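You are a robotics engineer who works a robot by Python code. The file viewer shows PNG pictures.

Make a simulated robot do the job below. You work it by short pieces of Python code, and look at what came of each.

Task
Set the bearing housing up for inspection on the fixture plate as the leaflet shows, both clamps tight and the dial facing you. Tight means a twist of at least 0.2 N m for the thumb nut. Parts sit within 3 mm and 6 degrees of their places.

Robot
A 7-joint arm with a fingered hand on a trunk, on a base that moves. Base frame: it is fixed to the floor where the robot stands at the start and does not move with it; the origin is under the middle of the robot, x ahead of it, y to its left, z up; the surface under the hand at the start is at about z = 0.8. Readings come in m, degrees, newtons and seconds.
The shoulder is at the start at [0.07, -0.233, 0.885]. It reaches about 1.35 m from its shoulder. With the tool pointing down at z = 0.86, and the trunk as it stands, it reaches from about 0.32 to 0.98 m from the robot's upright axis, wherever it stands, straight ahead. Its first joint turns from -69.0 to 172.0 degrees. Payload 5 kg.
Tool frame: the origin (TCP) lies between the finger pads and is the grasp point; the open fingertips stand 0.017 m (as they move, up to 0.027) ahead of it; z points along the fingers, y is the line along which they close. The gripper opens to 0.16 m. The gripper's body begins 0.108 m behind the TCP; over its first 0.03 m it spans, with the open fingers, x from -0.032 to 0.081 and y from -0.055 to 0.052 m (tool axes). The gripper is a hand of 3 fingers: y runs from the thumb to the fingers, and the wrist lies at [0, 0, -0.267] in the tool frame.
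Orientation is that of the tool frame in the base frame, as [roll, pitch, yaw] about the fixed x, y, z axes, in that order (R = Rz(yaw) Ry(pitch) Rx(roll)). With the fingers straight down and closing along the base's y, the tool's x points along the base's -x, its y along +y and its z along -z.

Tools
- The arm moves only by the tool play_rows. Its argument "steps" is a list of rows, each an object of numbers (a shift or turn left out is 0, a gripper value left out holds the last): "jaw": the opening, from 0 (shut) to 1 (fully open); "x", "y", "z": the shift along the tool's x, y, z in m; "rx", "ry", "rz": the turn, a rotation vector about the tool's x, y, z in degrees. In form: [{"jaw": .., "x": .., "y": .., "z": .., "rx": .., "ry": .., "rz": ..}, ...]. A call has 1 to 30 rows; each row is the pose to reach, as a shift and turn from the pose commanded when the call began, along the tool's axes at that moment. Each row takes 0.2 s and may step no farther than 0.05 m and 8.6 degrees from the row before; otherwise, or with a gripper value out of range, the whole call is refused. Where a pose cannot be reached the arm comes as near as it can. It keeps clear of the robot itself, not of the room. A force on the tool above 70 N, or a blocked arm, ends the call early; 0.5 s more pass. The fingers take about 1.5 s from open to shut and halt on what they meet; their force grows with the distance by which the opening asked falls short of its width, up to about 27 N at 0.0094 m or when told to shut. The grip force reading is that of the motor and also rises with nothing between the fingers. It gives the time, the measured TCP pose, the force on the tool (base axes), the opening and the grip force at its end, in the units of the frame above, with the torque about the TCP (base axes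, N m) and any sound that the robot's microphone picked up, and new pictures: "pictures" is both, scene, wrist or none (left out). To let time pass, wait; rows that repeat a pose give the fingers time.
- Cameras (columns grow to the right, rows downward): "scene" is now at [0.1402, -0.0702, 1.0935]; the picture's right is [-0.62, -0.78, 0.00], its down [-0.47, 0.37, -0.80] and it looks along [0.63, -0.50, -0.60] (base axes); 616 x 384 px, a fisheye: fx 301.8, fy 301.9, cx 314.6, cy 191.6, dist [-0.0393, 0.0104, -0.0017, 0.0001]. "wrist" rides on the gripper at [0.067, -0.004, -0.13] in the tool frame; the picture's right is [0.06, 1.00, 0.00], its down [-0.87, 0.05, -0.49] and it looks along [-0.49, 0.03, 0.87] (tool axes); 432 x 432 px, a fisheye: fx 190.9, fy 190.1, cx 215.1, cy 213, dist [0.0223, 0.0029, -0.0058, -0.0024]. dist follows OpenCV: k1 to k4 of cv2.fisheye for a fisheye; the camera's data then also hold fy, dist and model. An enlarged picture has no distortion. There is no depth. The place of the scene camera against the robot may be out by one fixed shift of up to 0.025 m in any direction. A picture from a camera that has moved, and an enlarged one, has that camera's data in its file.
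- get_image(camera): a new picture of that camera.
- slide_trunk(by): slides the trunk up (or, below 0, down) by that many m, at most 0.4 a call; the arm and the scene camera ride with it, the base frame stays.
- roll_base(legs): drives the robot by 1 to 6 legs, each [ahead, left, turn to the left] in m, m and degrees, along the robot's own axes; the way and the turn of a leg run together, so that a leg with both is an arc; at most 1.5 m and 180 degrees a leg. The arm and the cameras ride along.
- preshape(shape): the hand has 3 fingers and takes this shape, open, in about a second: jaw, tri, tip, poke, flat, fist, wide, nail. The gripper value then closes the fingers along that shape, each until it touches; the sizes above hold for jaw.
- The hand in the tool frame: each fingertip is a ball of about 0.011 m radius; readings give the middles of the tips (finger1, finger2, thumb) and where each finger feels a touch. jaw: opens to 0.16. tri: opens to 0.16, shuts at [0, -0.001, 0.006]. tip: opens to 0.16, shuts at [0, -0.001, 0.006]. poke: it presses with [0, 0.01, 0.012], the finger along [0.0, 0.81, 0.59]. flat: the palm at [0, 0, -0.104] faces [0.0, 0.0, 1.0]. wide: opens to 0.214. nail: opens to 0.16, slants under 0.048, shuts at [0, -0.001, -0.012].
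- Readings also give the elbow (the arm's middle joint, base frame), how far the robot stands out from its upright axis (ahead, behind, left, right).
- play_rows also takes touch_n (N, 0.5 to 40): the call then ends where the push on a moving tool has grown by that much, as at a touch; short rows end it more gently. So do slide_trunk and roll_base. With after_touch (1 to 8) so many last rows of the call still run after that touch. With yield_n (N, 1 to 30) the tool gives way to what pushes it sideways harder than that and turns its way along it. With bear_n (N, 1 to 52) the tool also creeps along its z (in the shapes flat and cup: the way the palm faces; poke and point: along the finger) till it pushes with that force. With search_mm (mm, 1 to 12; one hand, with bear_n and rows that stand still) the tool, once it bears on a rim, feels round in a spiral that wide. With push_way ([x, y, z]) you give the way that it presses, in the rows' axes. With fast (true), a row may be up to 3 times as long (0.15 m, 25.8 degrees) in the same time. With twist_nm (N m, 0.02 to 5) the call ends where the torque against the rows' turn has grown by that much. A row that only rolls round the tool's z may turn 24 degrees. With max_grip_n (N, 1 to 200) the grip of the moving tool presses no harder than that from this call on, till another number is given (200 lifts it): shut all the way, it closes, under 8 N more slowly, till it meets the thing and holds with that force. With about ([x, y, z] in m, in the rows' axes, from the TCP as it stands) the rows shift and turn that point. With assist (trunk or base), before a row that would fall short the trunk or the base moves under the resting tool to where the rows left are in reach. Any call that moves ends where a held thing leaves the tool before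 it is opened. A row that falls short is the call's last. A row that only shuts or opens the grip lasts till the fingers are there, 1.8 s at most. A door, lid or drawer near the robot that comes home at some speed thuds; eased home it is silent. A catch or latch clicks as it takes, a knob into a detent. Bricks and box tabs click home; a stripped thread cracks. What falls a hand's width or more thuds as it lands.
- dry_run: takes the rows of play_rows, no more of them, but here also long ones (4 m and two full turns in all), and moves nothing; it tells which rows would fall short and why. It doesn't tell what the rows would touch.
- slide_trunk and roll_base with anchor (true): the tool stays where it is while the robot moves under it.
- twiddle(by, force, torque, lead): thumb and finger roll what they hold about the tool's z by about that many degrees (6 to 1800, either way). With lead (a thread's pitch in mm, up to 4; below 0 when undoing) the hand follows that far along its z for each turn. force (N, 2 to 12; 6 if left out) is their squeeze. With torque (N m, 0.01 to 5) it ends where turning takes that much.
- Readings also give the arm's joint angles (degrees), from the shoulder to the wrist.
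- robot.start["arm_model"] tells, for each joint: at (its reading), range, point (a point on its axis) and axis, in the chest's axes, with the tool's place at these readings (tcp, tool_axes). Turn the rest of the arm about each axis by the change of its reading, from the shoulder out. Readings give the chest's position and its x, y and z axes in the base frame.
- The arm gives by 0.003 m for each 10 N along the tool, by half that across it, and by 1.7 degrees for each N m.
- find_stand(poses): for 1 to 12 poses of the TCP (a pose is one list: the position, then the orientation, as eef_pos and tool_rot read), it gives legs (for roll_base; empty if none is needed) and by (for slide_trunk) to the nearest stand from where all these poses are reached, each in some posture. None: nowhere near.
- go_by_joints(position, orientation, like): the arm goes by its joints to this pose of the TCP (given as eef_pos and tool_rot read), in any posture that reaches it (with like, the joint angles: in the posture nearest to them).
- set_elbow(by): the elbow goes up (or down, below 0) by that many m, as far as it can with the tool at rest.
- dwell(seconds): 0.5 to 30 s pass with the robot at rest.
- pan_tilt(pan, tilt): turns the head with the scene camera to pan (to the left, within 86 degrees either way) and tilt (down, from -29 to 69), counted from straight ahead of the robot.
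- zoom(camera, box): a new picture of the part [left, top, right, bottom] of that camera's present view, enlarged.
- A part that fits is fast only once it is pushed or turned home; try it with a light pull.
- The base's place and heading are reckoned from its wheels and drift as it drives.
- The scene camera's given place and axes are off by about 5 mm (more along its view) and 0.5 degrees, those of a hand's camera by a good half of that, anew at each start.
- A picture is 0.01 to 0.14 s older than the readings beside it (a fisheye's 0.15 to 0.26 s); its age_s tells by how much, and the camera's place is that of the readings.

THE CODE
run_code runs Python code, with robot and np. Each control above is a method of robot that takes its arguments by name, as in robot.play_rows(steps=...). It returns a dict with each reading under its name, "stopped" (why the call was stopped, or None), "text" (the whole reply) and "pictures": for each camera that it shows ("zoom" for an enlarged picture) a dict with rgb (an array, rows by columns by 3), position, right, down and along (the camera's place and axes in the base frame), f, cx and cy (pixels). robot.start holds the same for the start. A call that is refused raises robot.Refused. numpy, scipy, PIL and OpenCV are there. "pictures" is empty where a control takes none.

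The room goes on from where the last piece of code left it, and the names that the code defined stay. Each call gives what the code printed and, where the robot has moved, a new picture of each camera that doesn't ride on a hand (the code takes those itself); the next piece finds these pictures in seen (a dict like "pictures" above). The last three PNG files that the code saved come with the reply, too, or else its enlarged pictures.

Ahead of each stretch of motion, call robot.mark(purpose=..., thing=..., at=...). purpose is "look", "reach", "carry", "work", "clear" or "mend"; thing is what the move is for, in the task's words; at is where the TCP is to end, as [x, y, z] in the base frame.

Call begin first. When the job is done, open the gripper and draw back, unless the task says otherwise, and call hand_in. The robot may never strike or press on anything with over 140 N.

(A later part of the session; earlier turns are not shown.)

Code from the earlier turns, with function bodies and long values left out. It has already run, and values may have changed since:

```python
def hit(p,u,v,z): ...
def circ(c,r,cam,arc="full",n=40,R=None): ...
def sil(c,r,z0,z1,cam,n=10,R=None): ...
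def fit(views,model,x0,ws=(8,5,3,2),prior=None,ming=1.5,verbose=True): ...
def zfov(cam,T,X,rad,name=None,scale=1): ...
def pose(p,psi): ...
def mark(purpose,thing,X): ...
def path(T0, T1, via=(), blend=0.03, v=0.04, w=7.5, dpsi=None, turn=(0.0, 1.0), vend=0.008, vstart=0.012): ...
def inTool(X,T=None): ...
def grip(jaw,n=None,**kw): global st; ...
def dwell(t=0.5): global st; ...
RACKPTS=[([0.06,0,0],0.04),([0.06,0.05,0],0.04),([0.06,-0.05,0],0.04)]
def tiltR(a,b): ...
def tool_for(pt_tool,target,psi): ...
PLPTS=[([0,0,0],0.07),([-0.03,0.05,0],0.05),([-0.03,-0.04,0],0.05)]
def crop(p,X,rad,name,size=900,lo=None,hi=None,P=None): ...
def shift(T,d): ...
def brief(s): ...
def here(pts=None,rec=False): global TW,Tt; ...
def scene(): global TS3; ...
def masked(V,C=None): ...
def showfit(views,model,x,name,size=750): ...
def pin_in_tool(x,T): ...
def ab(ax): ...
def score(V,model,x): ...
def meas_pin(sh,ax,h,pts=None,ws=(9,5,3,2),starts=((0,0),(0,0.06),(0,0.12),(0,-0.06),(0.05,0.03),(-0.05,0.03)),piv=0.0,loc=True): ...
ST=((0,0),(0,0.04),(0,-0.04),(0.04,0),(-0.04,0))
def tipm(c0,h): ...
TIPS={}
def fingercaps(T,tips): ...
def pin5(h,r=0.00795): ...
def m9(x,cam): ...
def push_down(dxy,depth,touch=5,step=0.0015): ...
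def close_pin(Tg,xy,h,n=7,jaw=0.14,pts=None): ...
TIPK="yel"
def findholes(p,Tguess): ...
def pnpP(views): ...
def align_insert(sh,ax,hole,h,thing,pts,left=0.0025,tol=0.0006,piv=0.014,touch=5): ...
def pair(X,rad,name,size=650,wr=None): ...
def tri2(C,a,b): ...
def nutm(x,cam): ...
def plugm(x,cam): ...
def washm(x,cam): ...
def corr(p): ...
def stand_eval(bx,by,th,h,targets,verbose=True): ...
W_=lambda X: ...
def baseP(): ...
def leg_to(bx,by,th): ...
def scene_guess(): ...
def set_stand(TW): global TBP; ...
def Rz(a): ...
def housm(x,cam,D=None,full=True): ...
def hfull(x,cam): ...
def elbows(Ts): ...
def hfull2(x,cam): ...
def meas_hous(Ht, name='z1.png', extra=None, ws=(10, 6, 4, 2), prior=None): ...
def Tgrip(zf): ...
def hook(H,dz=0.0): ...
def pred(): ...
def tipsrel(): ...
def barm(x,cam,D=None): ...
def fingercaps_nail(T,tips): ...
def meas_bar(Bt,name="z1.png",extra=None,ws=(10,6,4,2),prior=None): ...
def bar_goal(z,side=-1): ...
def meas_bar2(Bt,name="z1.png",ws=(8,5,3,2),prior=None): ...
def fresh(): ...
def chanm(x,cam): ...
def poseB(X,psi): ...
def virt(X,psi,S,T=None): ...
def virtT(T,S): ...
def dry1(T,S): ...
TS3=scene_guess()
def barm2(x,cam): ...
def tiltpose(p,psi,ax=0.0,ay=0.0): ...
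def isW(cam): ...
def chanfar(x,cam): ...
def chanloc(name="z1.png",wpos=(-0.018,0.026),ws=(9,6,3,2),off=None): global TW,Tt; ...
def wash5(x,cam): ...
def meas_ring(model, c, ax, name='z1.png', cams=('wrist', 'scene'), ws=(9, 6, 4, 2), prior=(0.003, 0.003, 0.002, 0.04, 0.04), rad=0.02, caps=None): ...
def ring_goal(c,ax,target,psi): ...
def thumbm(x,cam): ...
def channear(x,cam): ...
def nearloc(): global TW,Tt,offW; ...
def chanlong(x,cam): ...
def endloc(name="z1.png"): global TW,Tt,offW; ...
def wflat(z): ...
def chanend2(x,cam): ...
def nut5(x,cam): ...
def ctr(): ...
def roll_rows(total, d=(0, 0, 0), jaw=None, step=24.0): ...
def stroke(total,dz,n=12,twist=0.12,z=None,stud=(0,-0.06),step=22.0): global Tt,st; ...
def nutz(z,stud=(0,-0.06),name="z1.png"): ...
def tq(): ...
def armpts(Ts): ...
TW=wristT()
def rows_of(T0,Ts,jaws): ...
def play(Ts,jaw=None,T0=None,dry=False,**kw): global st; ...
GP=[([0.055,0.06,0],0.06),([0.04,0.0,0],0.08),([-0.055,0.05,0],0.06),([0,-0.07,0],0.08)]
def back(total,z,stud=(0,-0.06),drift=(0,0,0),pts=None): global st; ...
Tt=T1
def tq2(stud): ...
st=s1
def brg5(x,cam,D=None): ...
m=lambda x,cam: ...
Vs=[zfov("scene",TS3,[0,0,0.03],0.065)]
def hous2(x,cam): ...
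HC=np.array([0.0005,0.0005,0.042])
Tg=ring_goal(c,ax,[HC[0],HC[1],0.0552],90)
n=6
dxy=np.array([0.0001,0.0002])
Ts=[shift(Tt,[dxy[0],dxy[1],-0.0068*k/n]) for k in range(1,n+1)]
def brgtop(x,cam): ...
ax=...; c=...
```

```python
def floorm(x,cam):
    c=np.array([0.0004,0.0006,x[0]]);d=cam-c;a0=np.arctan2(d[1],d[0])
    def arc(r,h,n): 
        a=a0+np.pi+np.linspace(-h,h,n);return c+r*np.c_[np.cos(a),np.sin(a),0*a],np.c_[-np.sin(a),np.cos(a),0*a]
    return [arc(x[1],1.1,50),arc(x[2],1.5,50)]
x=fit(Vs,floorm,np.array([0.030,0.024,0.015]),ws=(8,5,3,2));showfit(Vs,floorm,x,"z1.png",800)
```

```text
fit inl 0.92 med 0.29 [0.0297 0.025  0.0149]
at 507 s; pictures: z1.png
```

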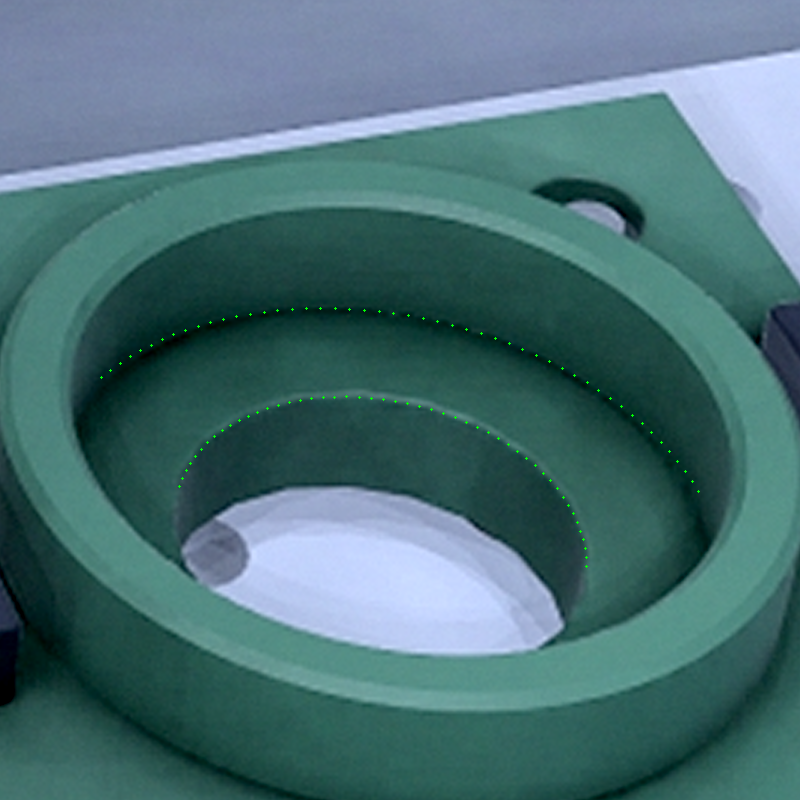

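```python
PL=np.array([-0.0412,-0.1955,0.0168])
V=[zfov("scene",TS3,PL-[0,0,0.015],0.035)]
x=fit(V,plugm,np.r_[PL,0.013,0.018,0.010,-0.0136],ws=(6,4,2),prior=(0.003,0.003,0.0001,0.0001,0.0001,0.0001,0.0001));showfit(V,plugm,x,"z1.png",600)
q=zfov("scene",TS3,[-0.06,-0.33,0.03],0.14,"z2.png")
Tg=tool_for([0,0.0028,-0.0155],PL,90)
Th=shift(Tg,[0,0,0.022])
T0=Tt
Ts=path(T0,Th,via=[[T0[0,3],T0[1,3],0.08],[Th[0,3]+0.005,Th[1,3]+0.03,0.08],[Th[0,3],Th[1,3],0.05]],blend=0.025,v=0.03,turn=(0.1,0.7),vstart=0.008,vend=0.004)
for T in Ts: print(T[:3,3].round(4),end=" ")
play(Ts+[Tg],0.205,T0=Tt,dry=True)
for pts,e,qq in armpts(Ts+[Tg])[::3]: print(np.round(qq),round(e,4),pts[3].round(3))
```

```text
fit inl 0.88 med 0.22 [-0.0408 -0.1962  0.0165  0.0131  0.0175  0.0097 -0.0135]
[0.001  0.0022 0.0607] [-0.0017 -0.0109  0.0788] [-0.0075 -0.0393  0.08  ] [-0.0134 -0.0679  0.08  ] [-0.0192 -0.0965  0.08  ] [-0.0251 -0.125   0.08  ] [-0.0309 -0.1535  0.0789] [-0.0356 -0.179   0.0664] [-0.0381 -0.1934  0.0468] [-0.0384 -0.1955  0.0309] [-0.0384 -0.1955  0.0233] 12 every row is in reach
fingertips at the last pose, as now bent (base frame): [[0.343, -0.099, 0.826], [0.36, -0.074, 0.826], [0.404, -0.124, 0.828]]
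[ 148.   38. -104.  138.  -71.   44.    2.] 0.0 [-0.191 -0.404  0.462]
[ 152.   45. -107.  137.  -77.   48.   -9.] 0.0 [-0.247 -0.452  0.439]
[ 159.   53. -117.  137.  -84.   48.  -23.] 0.0 [-0.313 -0.493  0.41 ]
[ 161.   57. -125.  140.  -83.   43.  -26.] 0.0 [-0.337 -0.519  0.377]
at 507 s; pictures: scene, z1.png, z2.png
```

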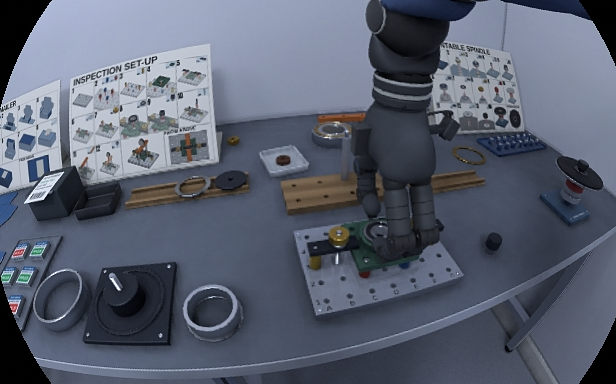

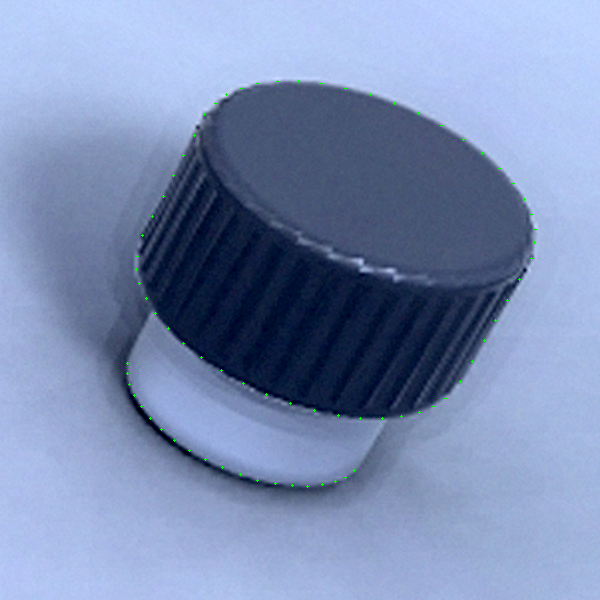

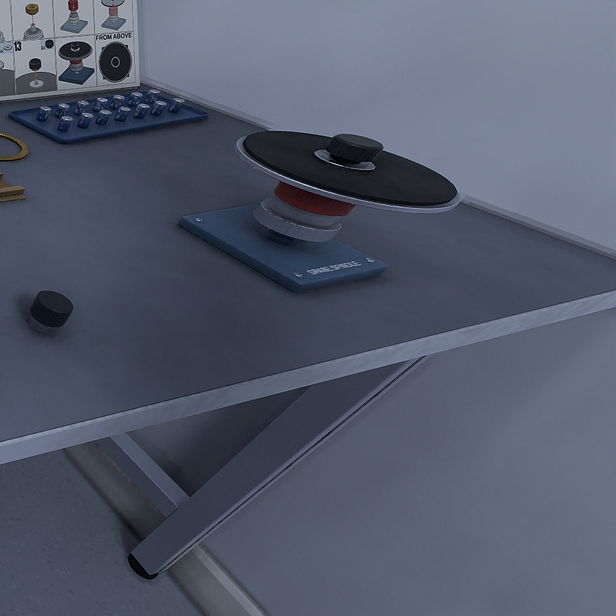

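```python
for uv in [(470,203),(610,262),(145,85),(180,225),(297,293),(387,268)]: print(uv,hit(q,uv[0],uv[1],-0.0138).round(3))
for z in (0.07,0.09): print([hit(q,u,v,z).round(3) for u,v in [(238,145),(460,198),(355,152)]])
for pts,e,qq in armpts([Tg]): print(pts.round(3))
```

```text
(470, 203) [ 0.006 -0.818 -0.014]
(610, 262) [-0.098 -0.8   -0.014]
(145, 85) [ 0.398 -0.807 -0.014]
(180, 225) [ 0.048 -0.454 -0.014]
(297, 293) [-0.061 -0.454 -0.014]
(387, 268) [-0.054 -0.578 -0.014]
[array([ 0.065, -0.495,  0.07 ]), array([-0.057, -0.572,  0.07 ]), array([ 0.026, -0.591,  0.07 ])]
[array([ 0.038, -0.441,  0.09 ]), array([-0.074, -0.513,  0.09 ]), array([ 0.002, -0.53 ,  0.09 ])]
[[-0.375  0.04   0.075]
 [-0.389 -0.047  0.075]
 [-0.378 -0.196  0.153]
 [-0.319 -0.532  0.351]
 [-0.093 -0.171  0.341]
 [-0.038 -0.196  0.268]
 [-0.038 -0.196  0.213]]
at 507 s; pictures: none, as the robot has not moved
```

```python
PL=np.array([-0.041,-0.1958,0.0166])
Tg=tool_for([0,0.0028,-0.0155],PL,90);Th=shift(Tg,[0,0,0.022])
Ts=path(Tt,Th,via=[[Tt[0,3],Tt[1,3],0.08],[Th[0,3]+0.005,Th[1,3]+0.03,0.08],[Th[0,3],Th[1,3],0.05]],blend=0.025,v=0.03,turn=(0.1,0.7),vstart=0.008,vend=0.004)
mark("reach","plug",Tg[:3,3])
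play(Ts,0.205,T0=Tt);dwell();fresh();print(st["fingertips"]);print(GP)
here(GP,True);scene()
def plug5(x,cam):
    R=tiltR(x[3],x[4]);c=np.array(x[:3]);u=R[:,2]
    return [circ(c-u*0.0008,0.0128,cam,"far",R=R,n=70),sil(c,0.013,-0.0168,-0.001,cam,n=8,R=R),circ(c-u*0.0176,0.0128,cam,"near",R=R,n=60),circ(c-u*0.0297,0.0096,cam,"near",R=R,n=40)]
c,ax=meas_ring(plug5,inTool(PL),Tt[:3,:3].T@[0,0,1.],rad=0.035,prior=(0.002,0.002,0.0003,0.003,0.003))
```

```text
t 509.3 P [-0.0382 -0.1968  0.0261] psi 89.9 tilt [ 0.12 -0.09] F [ 0.1 -0.9  0.3] M [ 0.01 -0.02  0.01] w 0.0322 grip 0.1 q [ 161   57 -125  140  -82   43  -25] STOP: None
t 509.8 P [-0.0382 -0.1958  0.0248] psi 89.9 tilt [ 0.16 -0.04] F [ 0.  -0.1  0. ] M [ 0.01  0.02 -0.01] w 0.0322 grip 0.1 q [ 161   57 -125  140  -82   43  -25] STOP: None
[[0.015, 0.0276, -0.0109], [-0.0142, 0.0269, -0.0124], [0.0, -0.0274, -0.0131]]
[([0.055, 0.06, 0], 0.06), ([0.04, 0.0, 0], 0.08), ([-0.055, 0.05, 0], 0.06), ([0, -0.07, 0], 0.08)]
wrist located: rms mm 0.019 n 23
   tool (camera) [-0.0387 -0.1962  0.0246] psi 89.82 tilt [ 0.11 -0.04] minus reading mm [-0.6 -0.4 -0.3]
scene located: rms mm 0.049 n 18
  fit inl 0.71 med 0.46 [-0.0413 -0.1956  0.0171 -0.0014 -0.0151]
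top centre in P [-0.0413 -0.1956  0.0171] tilt [-0.1 -0.9] in tool [-0.0006  0.0026  0.0074] [ 0.0158 -0.0005 -0.9999]
at 510 s; pictures: scene, z1.png
```

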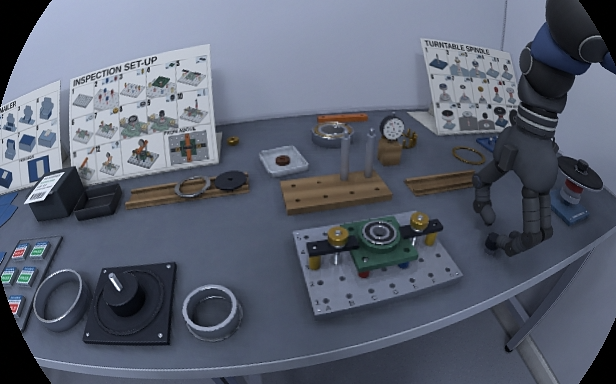

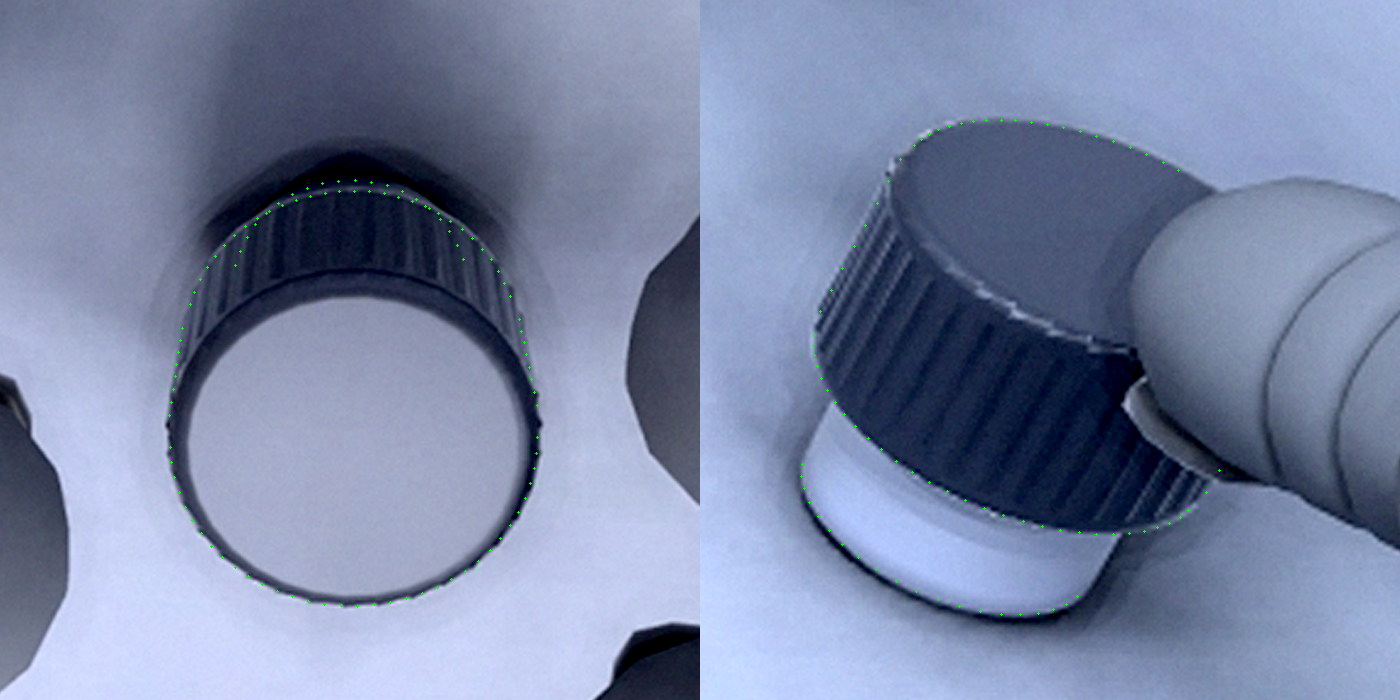

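```python
PL=np.array([-0.0413,-0.1956,0.0168])
Tg=tool_for([0,0.0028,-0.0158],PL,89.9)
Ts=path(Tt,Tg,v=0.012,vstart=0.006,vend=0.002)
play(Ts,0.205,T0=Tt);dwell();fresh();here(GP,True)
print(inTool(PL))
```

```text
t 510.7 P [-0.0395 -0.1941  0.001 ] psi 89.9 tilt [-0.01 -0.15] F [-0.  -1.  -0.4] M [-0.02  0.02 -0.04] w 0.0322 grip 0.1 q [ 160   58 -126  142  -81   40  -23] STOP: None
t 511.2 P [-0.0403 -0.1945  0.0013] psi 89.9 tilt [ 0.02 -0.08] F [0.2 0.2 0. ] M [-0.03  0.02  0.  ] w 0.0322 grip 0.0 q [ 160   58 -126  142  -81   40  -23] STOP: None
wrist located: rms mm 0.016 n 14
   tool (camera) [-0.0392 -0.1954  0.0009] psi 89.83 tilt [ 0.09 -0.02] minus reading mm [ 1.1 -0.9 -0.4]
[ 0.0002  0.0021 -0.0159]
at 511 s; pictures: scene, 3003_zoom.png, 3004_zoom.png, 3005_zoom.png
```

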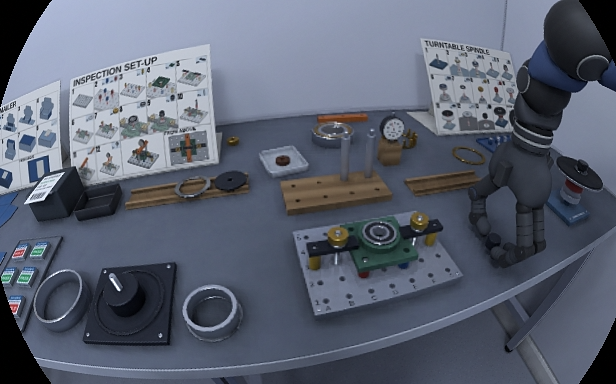

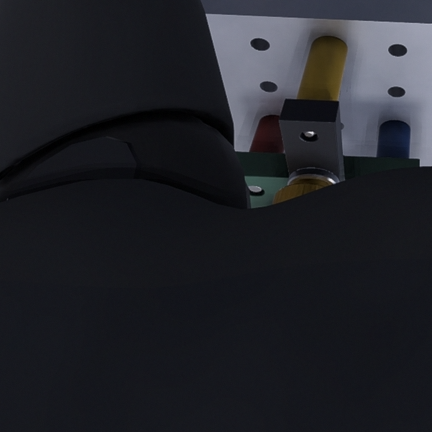

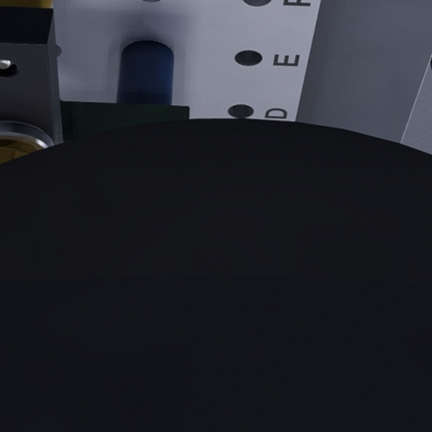

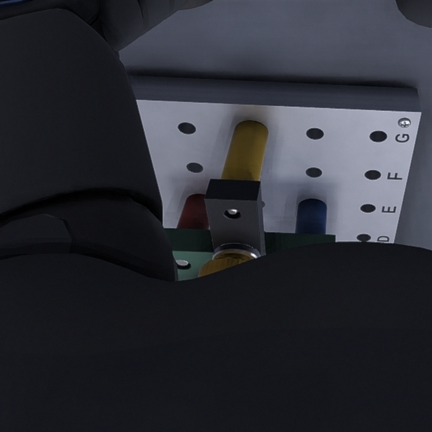

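```python
Vb=[zfov("scene",TS3,[0,0,0.044],0.04)]
xb=fit(Vb,brgtop,np.r_[0.0007,0.0005,0.044,0,0],ws=(6,4,2),prior=(0.002,0.002,0.00005,0.002,0.002));showfit(Vb,brgtop,xb,"z2.png",600)
grip(0,8);fresh();here(GP,True);scene()
c,ax=meas_ring(plug5,inTool(PL),Tt[:3,:3].T@[0,0,1.],rad=0.035,prior=(0.002,0.002,0.001,0.02,0.02))
```

```text
fit inl 0.96 med 0.28 [ 0.0011  0.0005  0.0432 -0.0019  0.0014]
t 512.5 P [-0.0403 -0.1946  0.001 ] psi 89.9 tilt [ 0.02 -0.08] F [0.1 0.1 0.1] M [0.02 0.02 0.02] w 0.0159 grip 8.6 q [ 160   58 -126  142  -81   40  -23] STOP: None
    ['touch: [[0.0094, 0.0105, -0.0097], [-0.0089, 0.011, -0.0088], [0.0, -0.0106, -0.013]]']
   tips [[0.0152, 0.0165, -0.0118], [-0.015, 0.0171, -0.0119], [-0.0007, -0.0214, -0.0146]]
wrist located: rms mm 0.020 n 14
   tool (camera) [-0.0393 -0.1955  0.001 ] psi 89.83 tilt [ 0.12 -0.03] minus reading mm [ 1.  -0.8  0.1]
scene located: rms mm 0.068 n 22
  fit inl 0.50 med 0.59 [-0.0406 -0.1955  0.0171 -0.0073  0.0025]
top centre in P [-0.0406 -0.1955  0.0171] tilt [-0.4  0.1] in tool [ 0.0001  0.0013 -0.016 ] [-0.0019  0.0053 -1.    ]
at 512 s; pictures: scene, z2.png, z1.png
```

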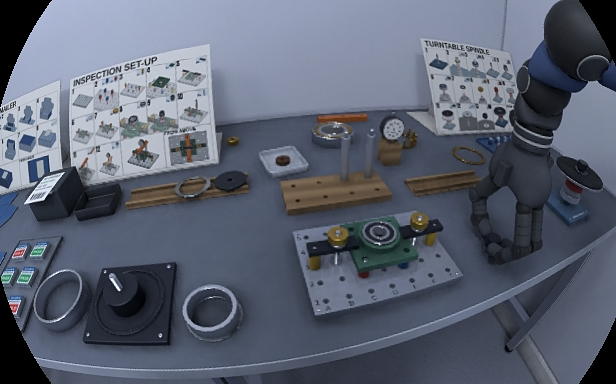

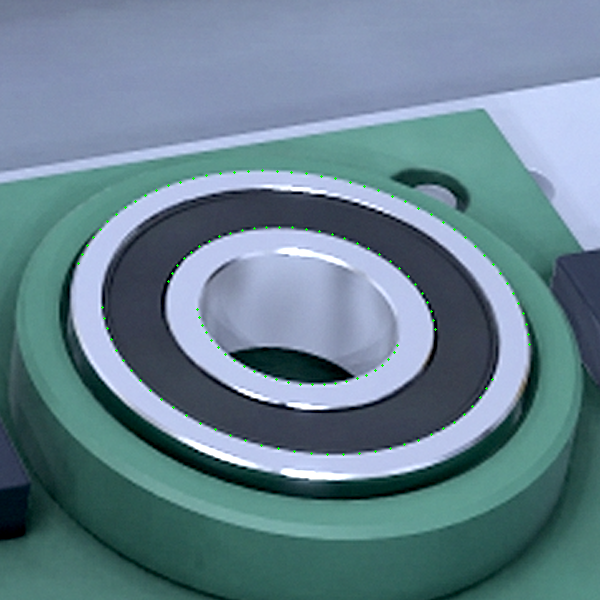

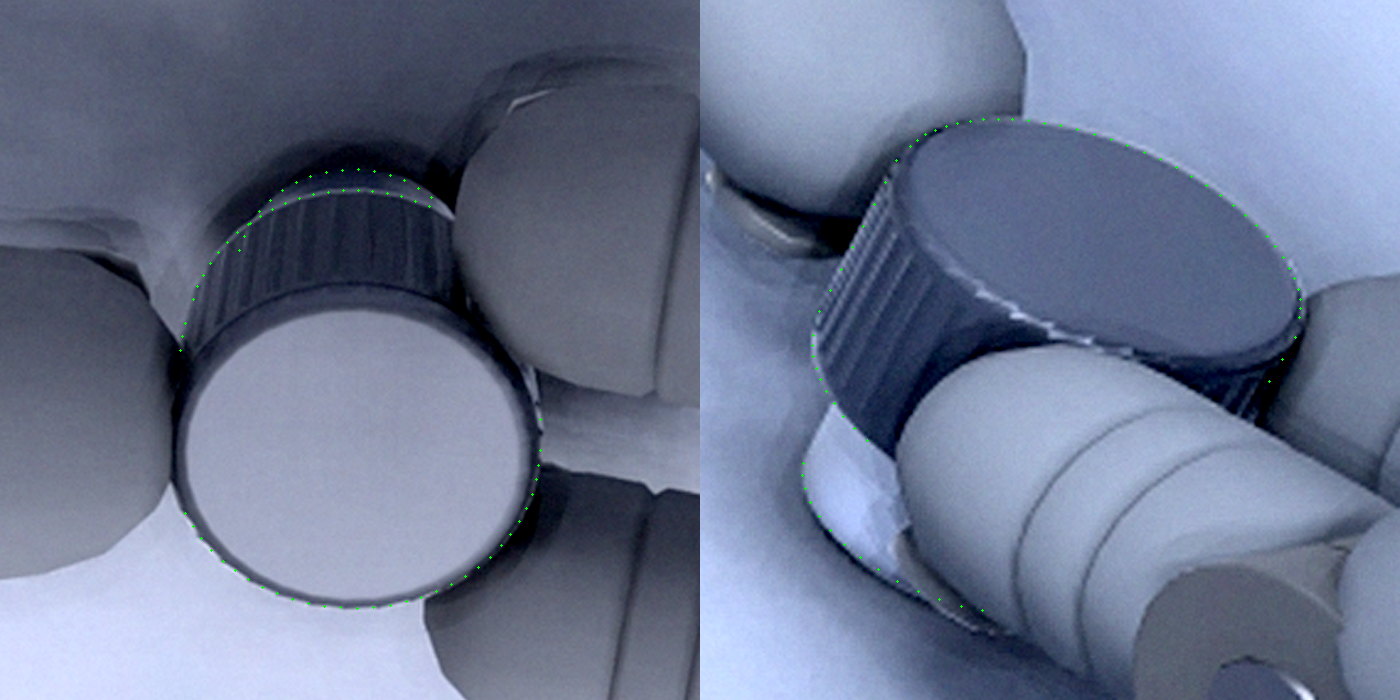

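```python
BC=np.array([0.0008,0.0005,0.044])
Tg=ring_goal(c,ax,[BC[0],BC[1],0.078],90)
mark("carry","plug",Tg[:3,3]-[0,0,0.016])
p0=Tt[:3,3]
Ts=path(Tt,Tg,via=[[p0[0],p0[1],0.04],[p0[0]+0.012,p0[1]+0.055,0.088],[Tg[0,3],Tg[1,3],0.088]],blend=0.025,v=0.028,turn=(0.2,0.8),vstart=0.003,vend=0.003)
for T in Ts: print(T[:3,3].round(4),end=" ")
play(Ts,0,T0=Tt);dwell();fresh();print(st["fingertips"]);here(PLPTS,True);scene()
c,ax=meas_ring(plug5,c,ax,rad=0.035,prior=(0.002,0.002,0.002,0.05,0.05))
print("bottom centre",(Tt@np.r_[c-ax*0.030,1])[:3])
```

```text
[-0.0393 -0.1955  0.0107] [-0.0389 -0.1937  0.032 ] [-0.0356 -0.1786  0.0546] [-0.0312 -0.158   0.0726] [-0.0261 -0.1342  0.0855] [-0.0204 -0.1073  0.088 ] [-0.0148 -0.0802  0.088 ] [-0.0092 -0.053   0.088 ] [-0.0035 -0.0258  0.088 ] [ 0.0012 -0.003   0.083 ] [0.002  0.0006 0.0687] [0.002  0.0006 0.062 ] t 515.3 P [0.0008 0.0024 0.0625] psi 89.9 tilt [-0.29  0.24] F [-0.6  0.  -1. ] M [ 0.    0.03 -0.03] w 0.0152 grip 8.1 q [ 153   36 -111  136  -65   47    2] STOP: None
    ['touch: [[0.0088, 0.0095, -0.0066], [-0.0086, 0.0099, -0.0081], [-0.0004, -0.0112, -0.0131]]']
t 515.8 P [0.001  0.0022 0.0625] psi 89.9 tilt [-0.27  0.32] F [-0.3 -0.2 -1. ] M [-0.03 -0.01  0.02] w 0.0152 grip 8.3 q [ 153   37 -111  136  -65   47    2] STOP: None
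    ['touch: [[0.0089, 0.0095, -0.0074], [-0.009, 0.0108, -0.008], [0.0, -0.011, -0.0132]]']
[[0.0151, 0.0169, -0.0106], [-0.015, 0.0171, -0.0119], [-0.0007, -0.0214, -0.0146]]
wrist located: rms mm 0.028 n 9
   tool (camera) [0.0022 0.0011 0.0607] psi 89.83 tilt [-0.28  0.38] minus reading mm [ 1.2 -1.1 -1.8]
scene located: rms mm 0.063 n 21
  fit inl 0.39 med 0.33 [-0.0008  0.0009  0.0774 -0.0598 -0.0019]
top centre in P [-0.0008  0.0009  0.0774] tilt [-3.4 -0.1] in tool [ 0.0001  0.003  -0.0167] [-0.0045  0.0648 -0.9979]
bottom centre [0.001  0.001  0.0474]
at 516 s; pictures: scene, z1.png
```

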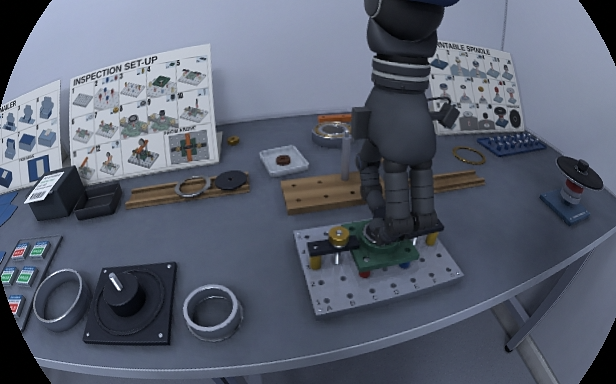

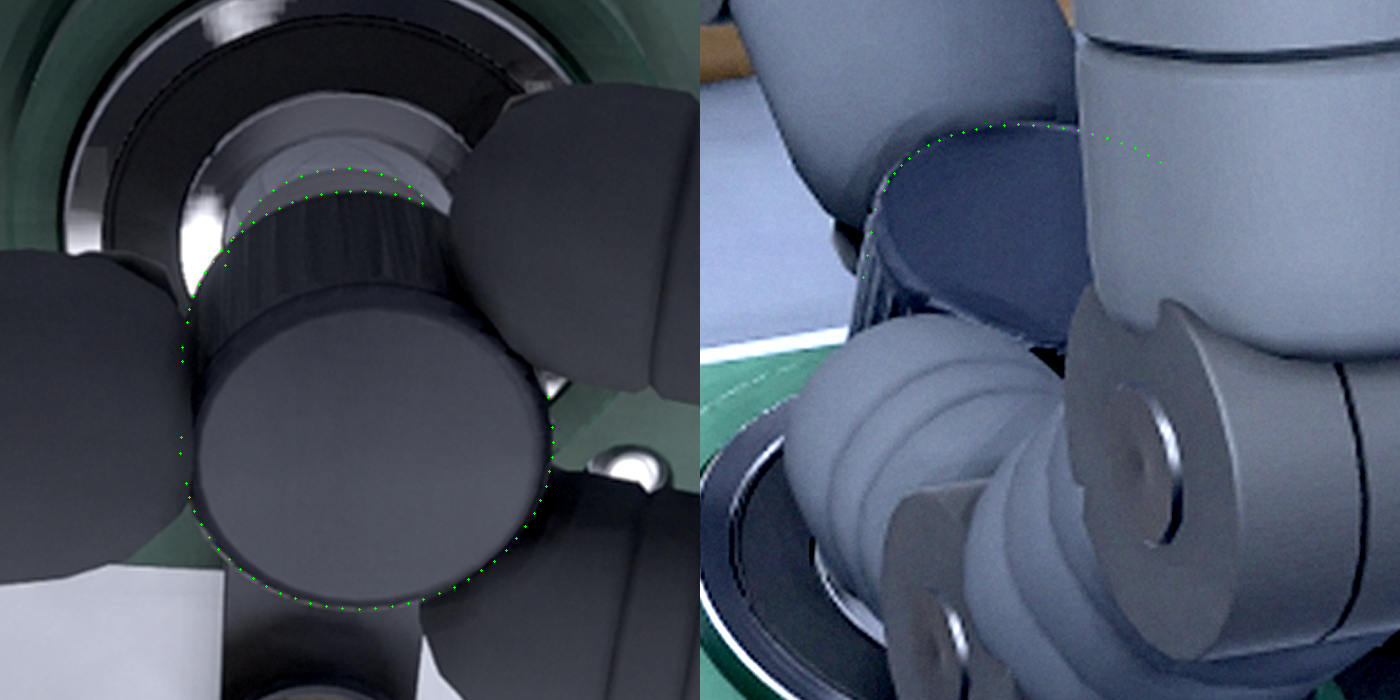

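```python
def plug6(x,cam):
    R=tiltR(x[3],x[4]);c=np.array(x[:3]);u=R[:,2]
    return [circ(c-u*0.001,0.01295,cam,"far",R=R,n=70),circ(c,0.012,cam,"near",R=R,n=60),sil(c,0.013,-0.0168,-0.001,cam,n=8,R=R),circ(c-u*0.0172,0.01295,cam,"near",R=R,n=70)]
def caps2(T,tips):
    C=fingercaps_nail(T,tips);return [(a,b,r+0.0008) for a,b,r in C]
cP=(Tt@np.r_[c,1])[:3]
V=[zfov("wrist",TW,cP-[0,0,0.008],0.022),zfov("scene",TS3,cP,0.035)]
masked(V,caps2(Tt,st["fingertips"]))
m0=V[1]["mask"];V[1]["mask"]=lambda P,uv:m0(P,uv)&(P[:,1]>cP[1]+0.002)
res=[]
for a0 in (-0.03,-0.07,-0.11,-0.15):
    x=fit(V,plug6,np.r_[cP,a0,0],ws=(7,5,3,2),prior=(0.002,0.002,0.001,0.1,0.05));res.append((score(V,plug6,x),x))
print([round(r[0],2) for r in res]);x=max(res,key=lambda r:r[0])[1];showfit(V,plug6,x,"z1.png",750)
```

```text
fit inl 0.31 med 0.43 [-0.0009  0.0011  0.077  -0.0688  0.0004]
  fit inl 0.31 med 0.44 [-0.0009  0.0011  0.077  -0.0688  0.0004]
  fit inl 0.32 med 0.36 [-0.001   0.001   0.077  -0.0755 -0.007 ]
  fit inl 0.31 med 0.44 [-0.0009  0.0011  0.077  -0.069   0.0001]
[np.float64(5.73), np.float64(5.72), np.float64(5.64), np.float64(5.73)]
at 516 s; pictures: z1.png
```

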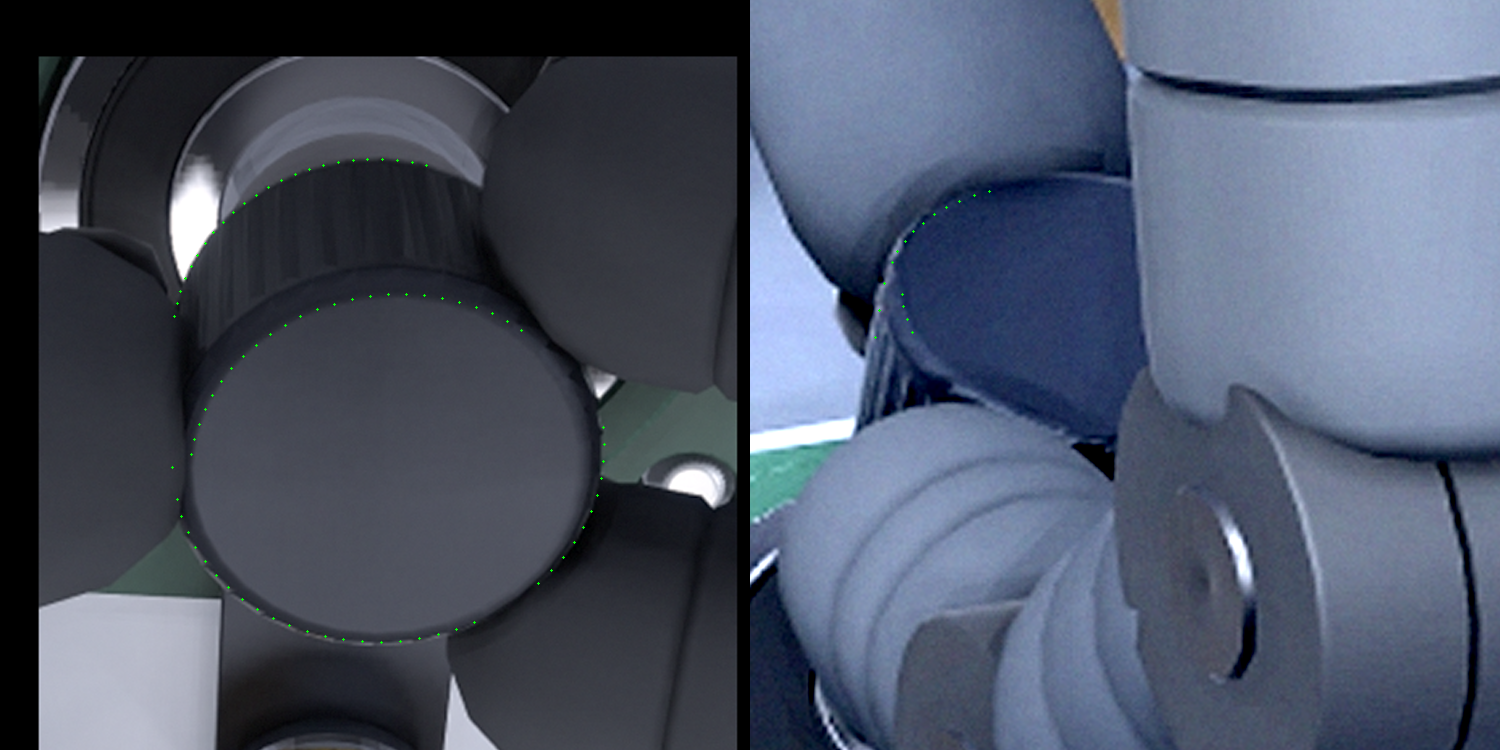

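```python
c=inTool(x[:3]);ax=Tt[:3,:3].T@tiltR(x[3],x[4])[:,2]
def meas_plug(c,ax,name="z1.png"):
    cP=(Tt@np.r_[c,1])[:3];u=Tt[:3,:3]@ax
    V=[zfov("wrist",TW,cP-[0,0,0.008],0.024),zfov("scene",TS3,cP,0.035)]
    masked(V,caps2(Tt,st["fingertips"]))
    m0=V[1]["mask"];V[1]["mask"]=lambda P,uv:m0(P,uv)&(P[:,1]>cP[1]+0.002)
    x=fit(V,plug6,np.r_[cP,ab(u)],ws=(7,5,3,2),prior=(0.002,0.002,0.001,0.1,0.05));showfit(V,plug6,x,name,700)
    c=inTool(x[:3]);ax=Tt[:3,:3].T@tiltR(x[3],x[4])[:,2]
    print("top",x[:3],"tilt",np.degrees(x[3:5]).round(1),"bottom",(Tt@np.r_[c-ax*0.030,1])[:3]);return c,ax
Tg=ring_goal(c,ax,[BC[0],BC[1],0.0757],89.9)
play([Tg],0,T0=Tt);dwell();fresh();here(PLPTS,True);scene()
c,ax=meas_plug(c,ax)
```

```text
t 516.5 P [0.0031 0.0023 0.0594] psi 90.2 tilt [-4.38  0.14] F [ 0.3 -0.1 -0.1] M [-0.02  0.04 -0.02] w 0.0152 grip 7.6 q [ 152   36 -112  134  -66   50   -1] STOP: None
    ['touch: [[0.0099, 0.01, -0.0073], [-0.0086, 0.0099, -0.0079], [-0.0005, -0.0114, -0.0133]]']
t 517.0 P [0.0017 0.0012 0.0608] psi 90.2 tilt [-4.43 -0.04] F [-0.  -0.  -1.2] M [ 0.02  0.01 -0.01] w 0.0152 grip 7.5 q [ 152   36 -112  134  -66   50   -1] STOP: None
    ['touch: [[0.0087, 0.0092, -0.0067], [-0.0089, 0.0108, -0.0078], [0.0004, -0.0112, -0.0125]]']
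wrist located: rms mm 0.030 n 9
   tool (camera) [0.0031 0.0005 0.0596] psi 90.11 tilt [-4.47  0.09] minus reading mm [ 1.4 -0.7 -1.2]
scene located: rms mm 0.021 n 16
  fit inl 0.33 med 0.42 [0.0013 0.0007 0.0761 0.0097 0.0155]
top [0.0013 0.0007 0.0761] tilt [0.6 0.9] bottom [0.001  0.0002 0.0461]
at 517 s; pictures: scene, z1.png
```

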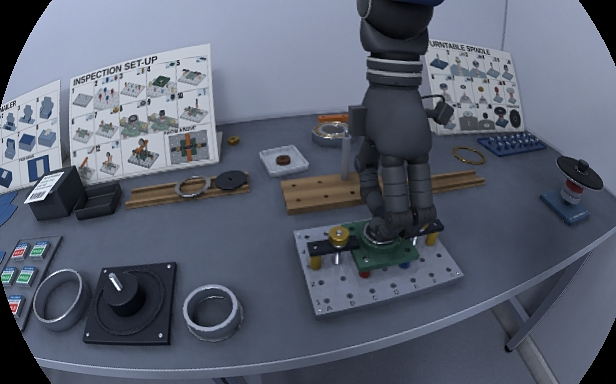

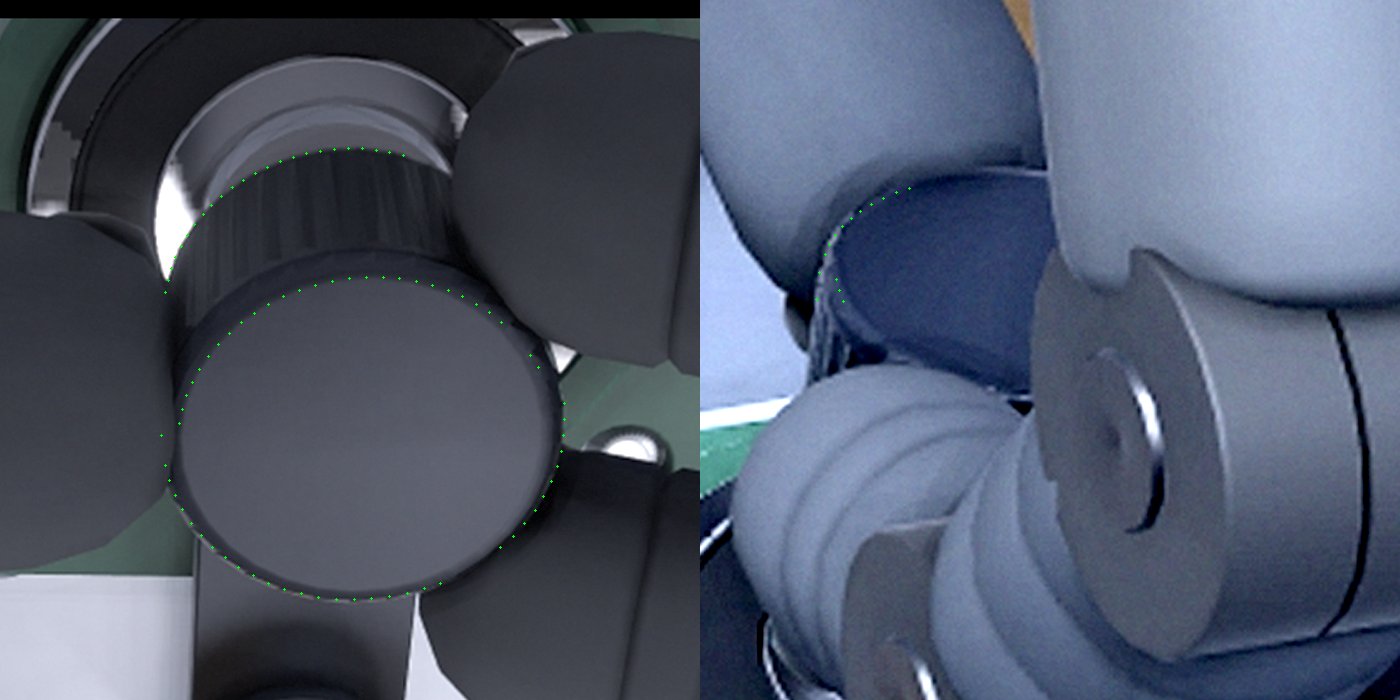

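```python
mark("work","plug",Tt[:3,3]-[0,0,0.014])
n=8
Ts=[shift(Tt,[0,0.0001,-0.0150*k/n]) for k in range(1,n+1)]
play(Ts,0,T0=Tt,touch_n=6);dwell();fresh();here(PLPTS,True);scene()
c,ax=meas_plug(c,ax)
```

```text
t 518.8 P [0.002  0.0008 0.0458] psi 90.2 tilt [-4.44 -0.01] F [-1.  -0.2  2.5] M [ 0.01 -0.05 -0.01] w 0.015 grip 8.2 q [ 151   36 -112  135  -65   49    0] STOP: None
    ['touch: [[0.0086, 0.0088, -0.006], [-0.0093, 0.0093, -0.0059], [-0.0003, -0.0144, -0.0104]]']
t 519.3 P [0.002  0.0008 0.0458] psi 90.2 tilt [-4.37  0.  ] F [-0.6 -0.2  2.5] M [-0.01 -0.04  0.  ] w 0.015 grip 8.1 q [ 151   36 -112  135  -65   49    0] STOP: None
    ['touch: [[0.0096, 0.009, -0.0055], [-0.0087, 0.0104, -0.0062], [0.0005, -0.0138, -0.0099]]']
wrist located: rms mm 0.026 n 9
   tool (camera) [0.0029 0.0006 0.0459] psi 90.08 tilt [-4.34  0.14] minus reading mm [ 0.9 -0.1  0.1]
scene located: rms mm 0.065 n 21
  fit inl 0.31 med 0.37 [0.0016 0.0006 0.0624 0.0236 0.025 ]
top [0.0016 0.0006 0.0624] tilt [1.4 1.4] bottom [ 0.0009 -0.0001  0.0325]
at 519 s; pictures: scene, z1.png
```

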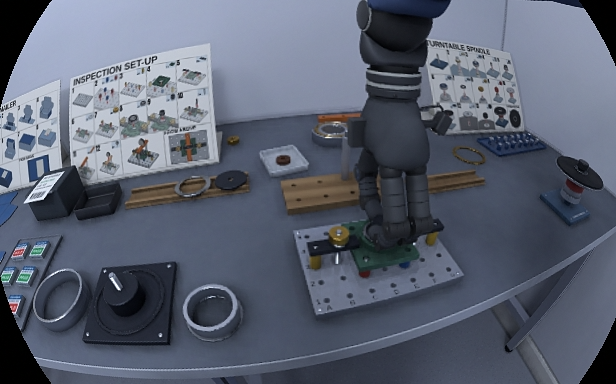

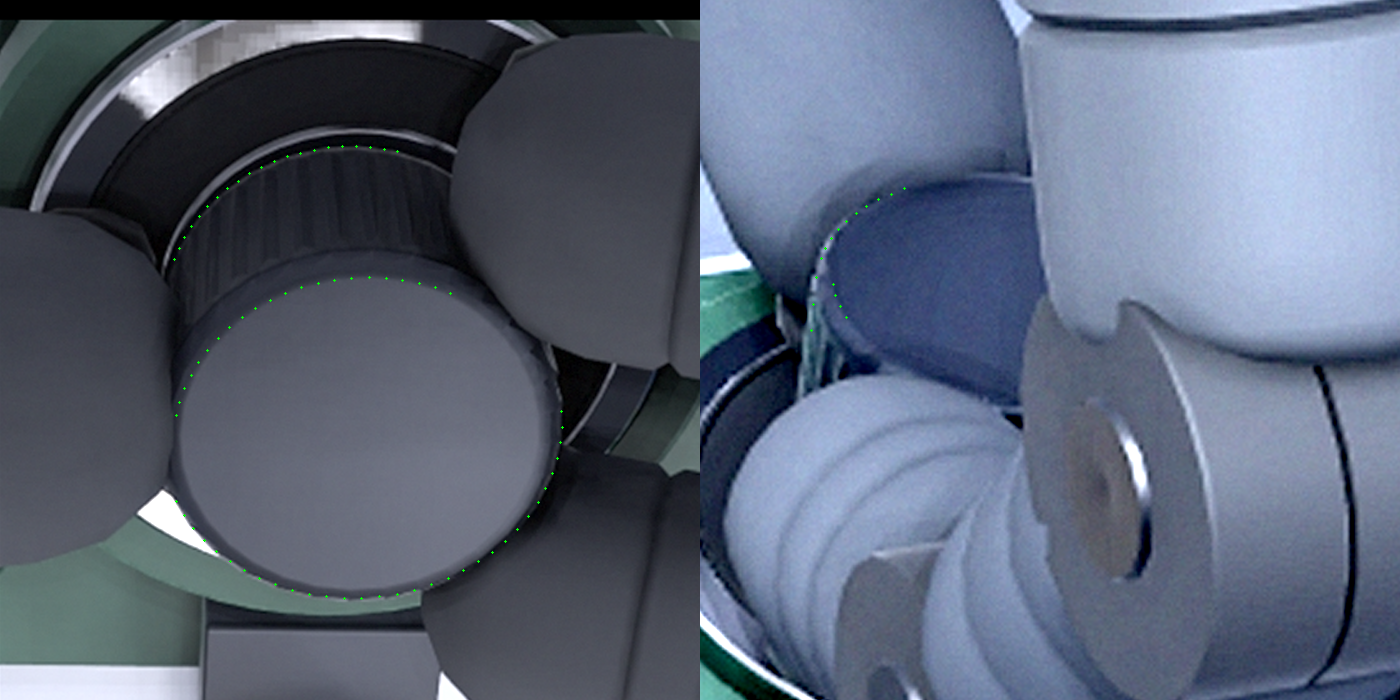

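```python
mark("clear","plug",[0.03,-0.003,0.115])
T1=shift(Tt,[0,0,0.005]);T2=pose([0.035,-0.003,0.118],90)
Ts=path(T1,T2,via=[[T1[0,3],T1[1,3],0.09]],blend=0.02,v=0.03,turn=(0.3,1.0),vstart=0.008,vend=0.01)
play([shift(Tt,[0,0,0.0005]),T1]+Ts,[0.15,0.205]+[0.205]*2+[0.4]*(len(Ts)-2),T0=Tt)
mark("reach","post",[0.208,-0.015,0.07])
st=robot.preshape(shape="jaw");brief(st);fresh();here(PLPTS,True);scene()
print(TIPS,TIPK,ST,RACKPTS,st["fingertips"])
V,C=pair(np.array([0,0,0.05]),0.04,"z2.png")
q=zfov("scene",TS3,[0.204,-0.04,0.05],0.075);crop(q,[0.204,-0.04,0.05],0.07,"z1.png",900);
```

```text
t 521.8 P [ 0.0346 -0.0015  0.1197] psi 90.1 tilt [-0.32  0.2 ] F [ 0.8 -0.6  0.3] M [-0.02 -0.03  0.04] w 0.0629 grip 0.0 q [ 156   34 -113  128  -69   52   -7] STOP: None
t 522.7 P [ 0.0348 -0.0019  0.1191] psi 90.2 tilt [-0.27  0.13] F [ 0.9 -0.7  0.1] M [-0.06  0.01  0.  ] w 0.1595 grip 0.2 q [ 156   34 -113  128  -69   52   -7] STOP: None
wrist located: rms mm 0.039 n 14
   tool (camera) [ 0.0352 -0.0027  0.1174] psi 90.13 tilt [-0.4   0.36] minus reading mm [ 0.5 -0.9 -1.7]
scene located: rms mm 0.023 n 21
{'red': array([0.0288, 0.0026, 0.0275, 0.0039]), 'yel': array([0.0368, 0.0013, 0.0356, 0.0027])} yel ((0, 0), (0, 0.04), (0, -0.04), (0.04, 0), (-0.04, 0)) [([0.06, 0, 0], 0.04), ([0.06, 0.05, 0], 0.04), ([0.06, -0.05, 0], 0.04)] [[0.0148, 0.0901, 0.0071], [-0.0158, 0.0895, 0.0071], [0.0003, -0.0898, 0.0067]]
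at 523 s; pictures: scene, z2.png, z1.png
```

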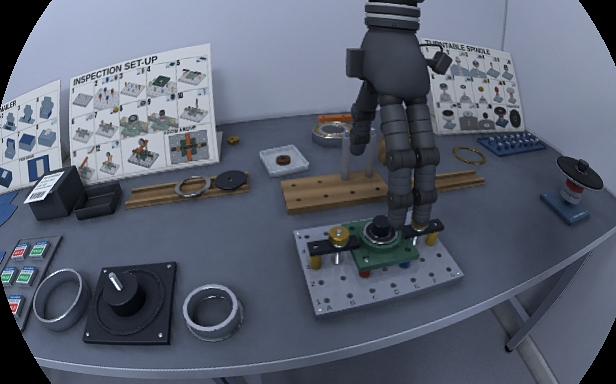

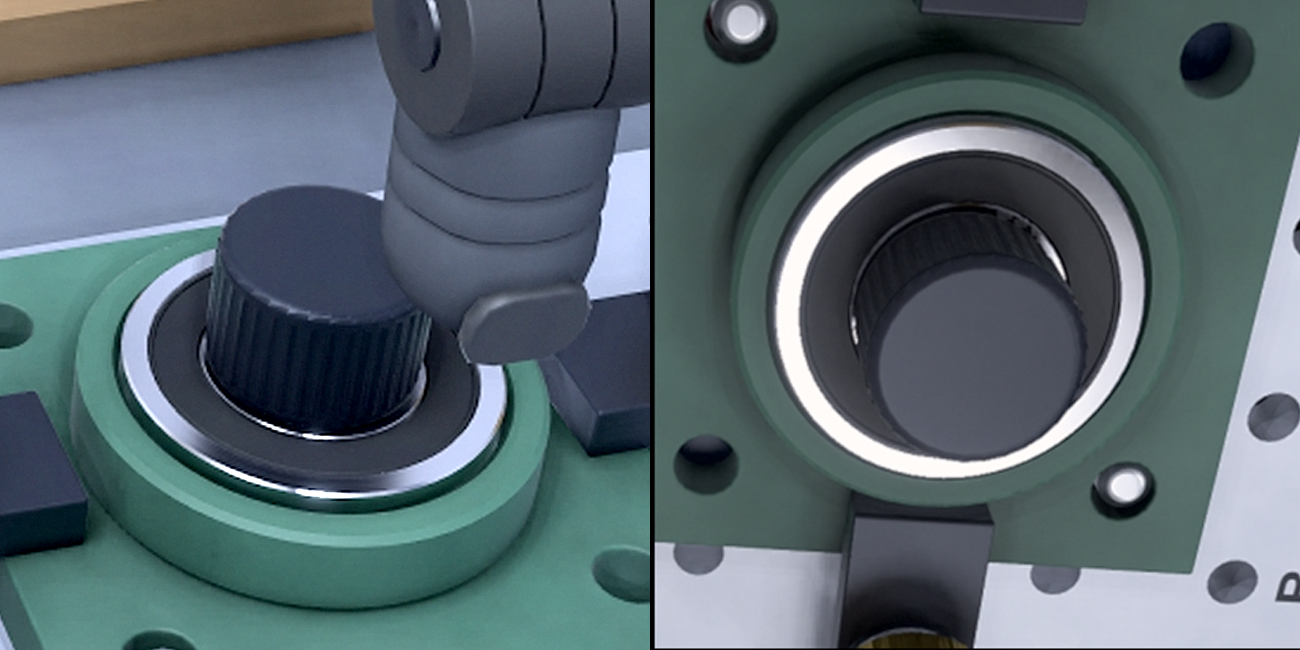

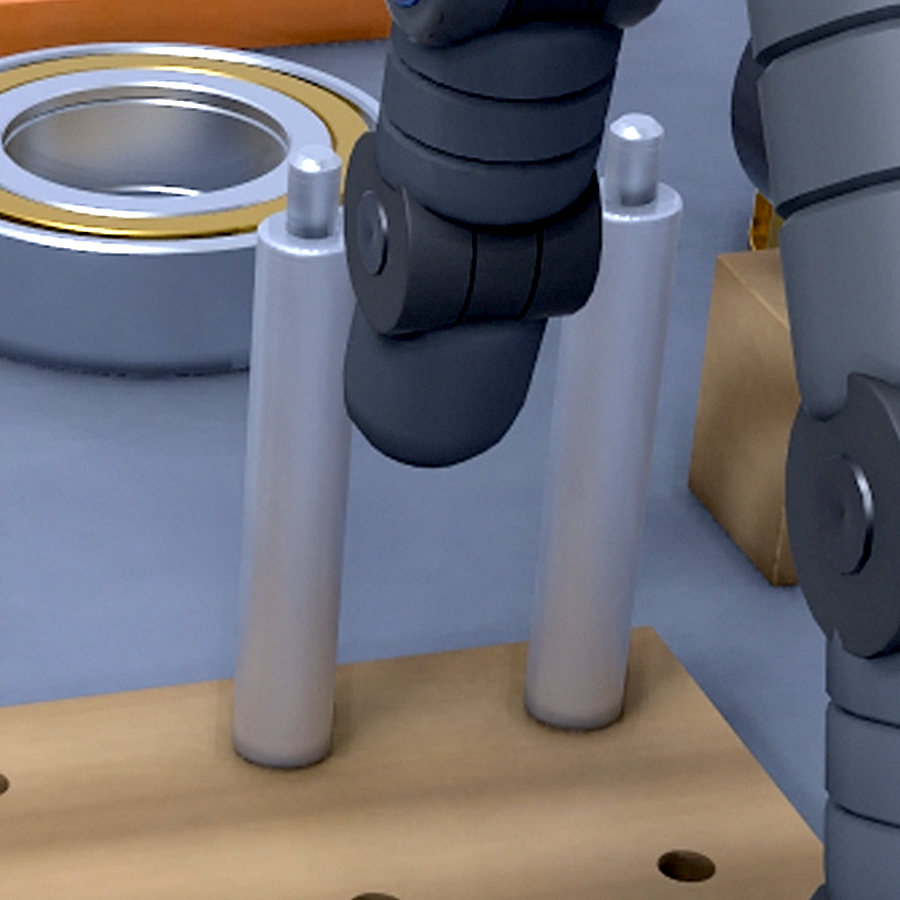

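```python
def postm(x,cam,H=0.090,HT=0.102,r=0.00795):
    R=tiltR(x[3],x[4]);c=np.array(x[:3]);u=R[:,2]
    return [sil(c,r,0.001,H-0.001,cam,n=40,R=R),circ(c+u*(H-0.0006),r-0.0001,cam,"far",R=R,n=40),circ(c+u*0.0006,r-0.0001,cam,"near",R=R,n=60),sil(c,0.0039,H+0.002,HT-0.002,cam,n=6,R=R),circ(c+u*(HT-0.0012),0.0036,cam,"far",R=R,n=24)]
POSTS=[]
for k,xy in enumerate([(0.204,-0.015),(0.204,-0.065)]):
    X=np.r_[xy,0.05]
    V=masked([zfov("scene",TS3,X,0.065),zfov("wrist",TW,X,0.065)])
    x=fit(V,postm,np.r_[xy,0,0,0],ws=(6,4,2),prior=(0.003,0.003,0.0005,0.02,0.02));showfit(V,postm,x,"z%d.png"%(k+1),750);POSTS.append(x)
```

```text
fit inl 0.67 med 0.30 [ 0.2039 -0.015   0.0002  0.0078 -0.0025]
  fit inl 0.69 med 0.34 [ 0.204  -0.065   0.0001  0.006  -0.0028]
at 523 s; pictures: z1.png, z2.png
```

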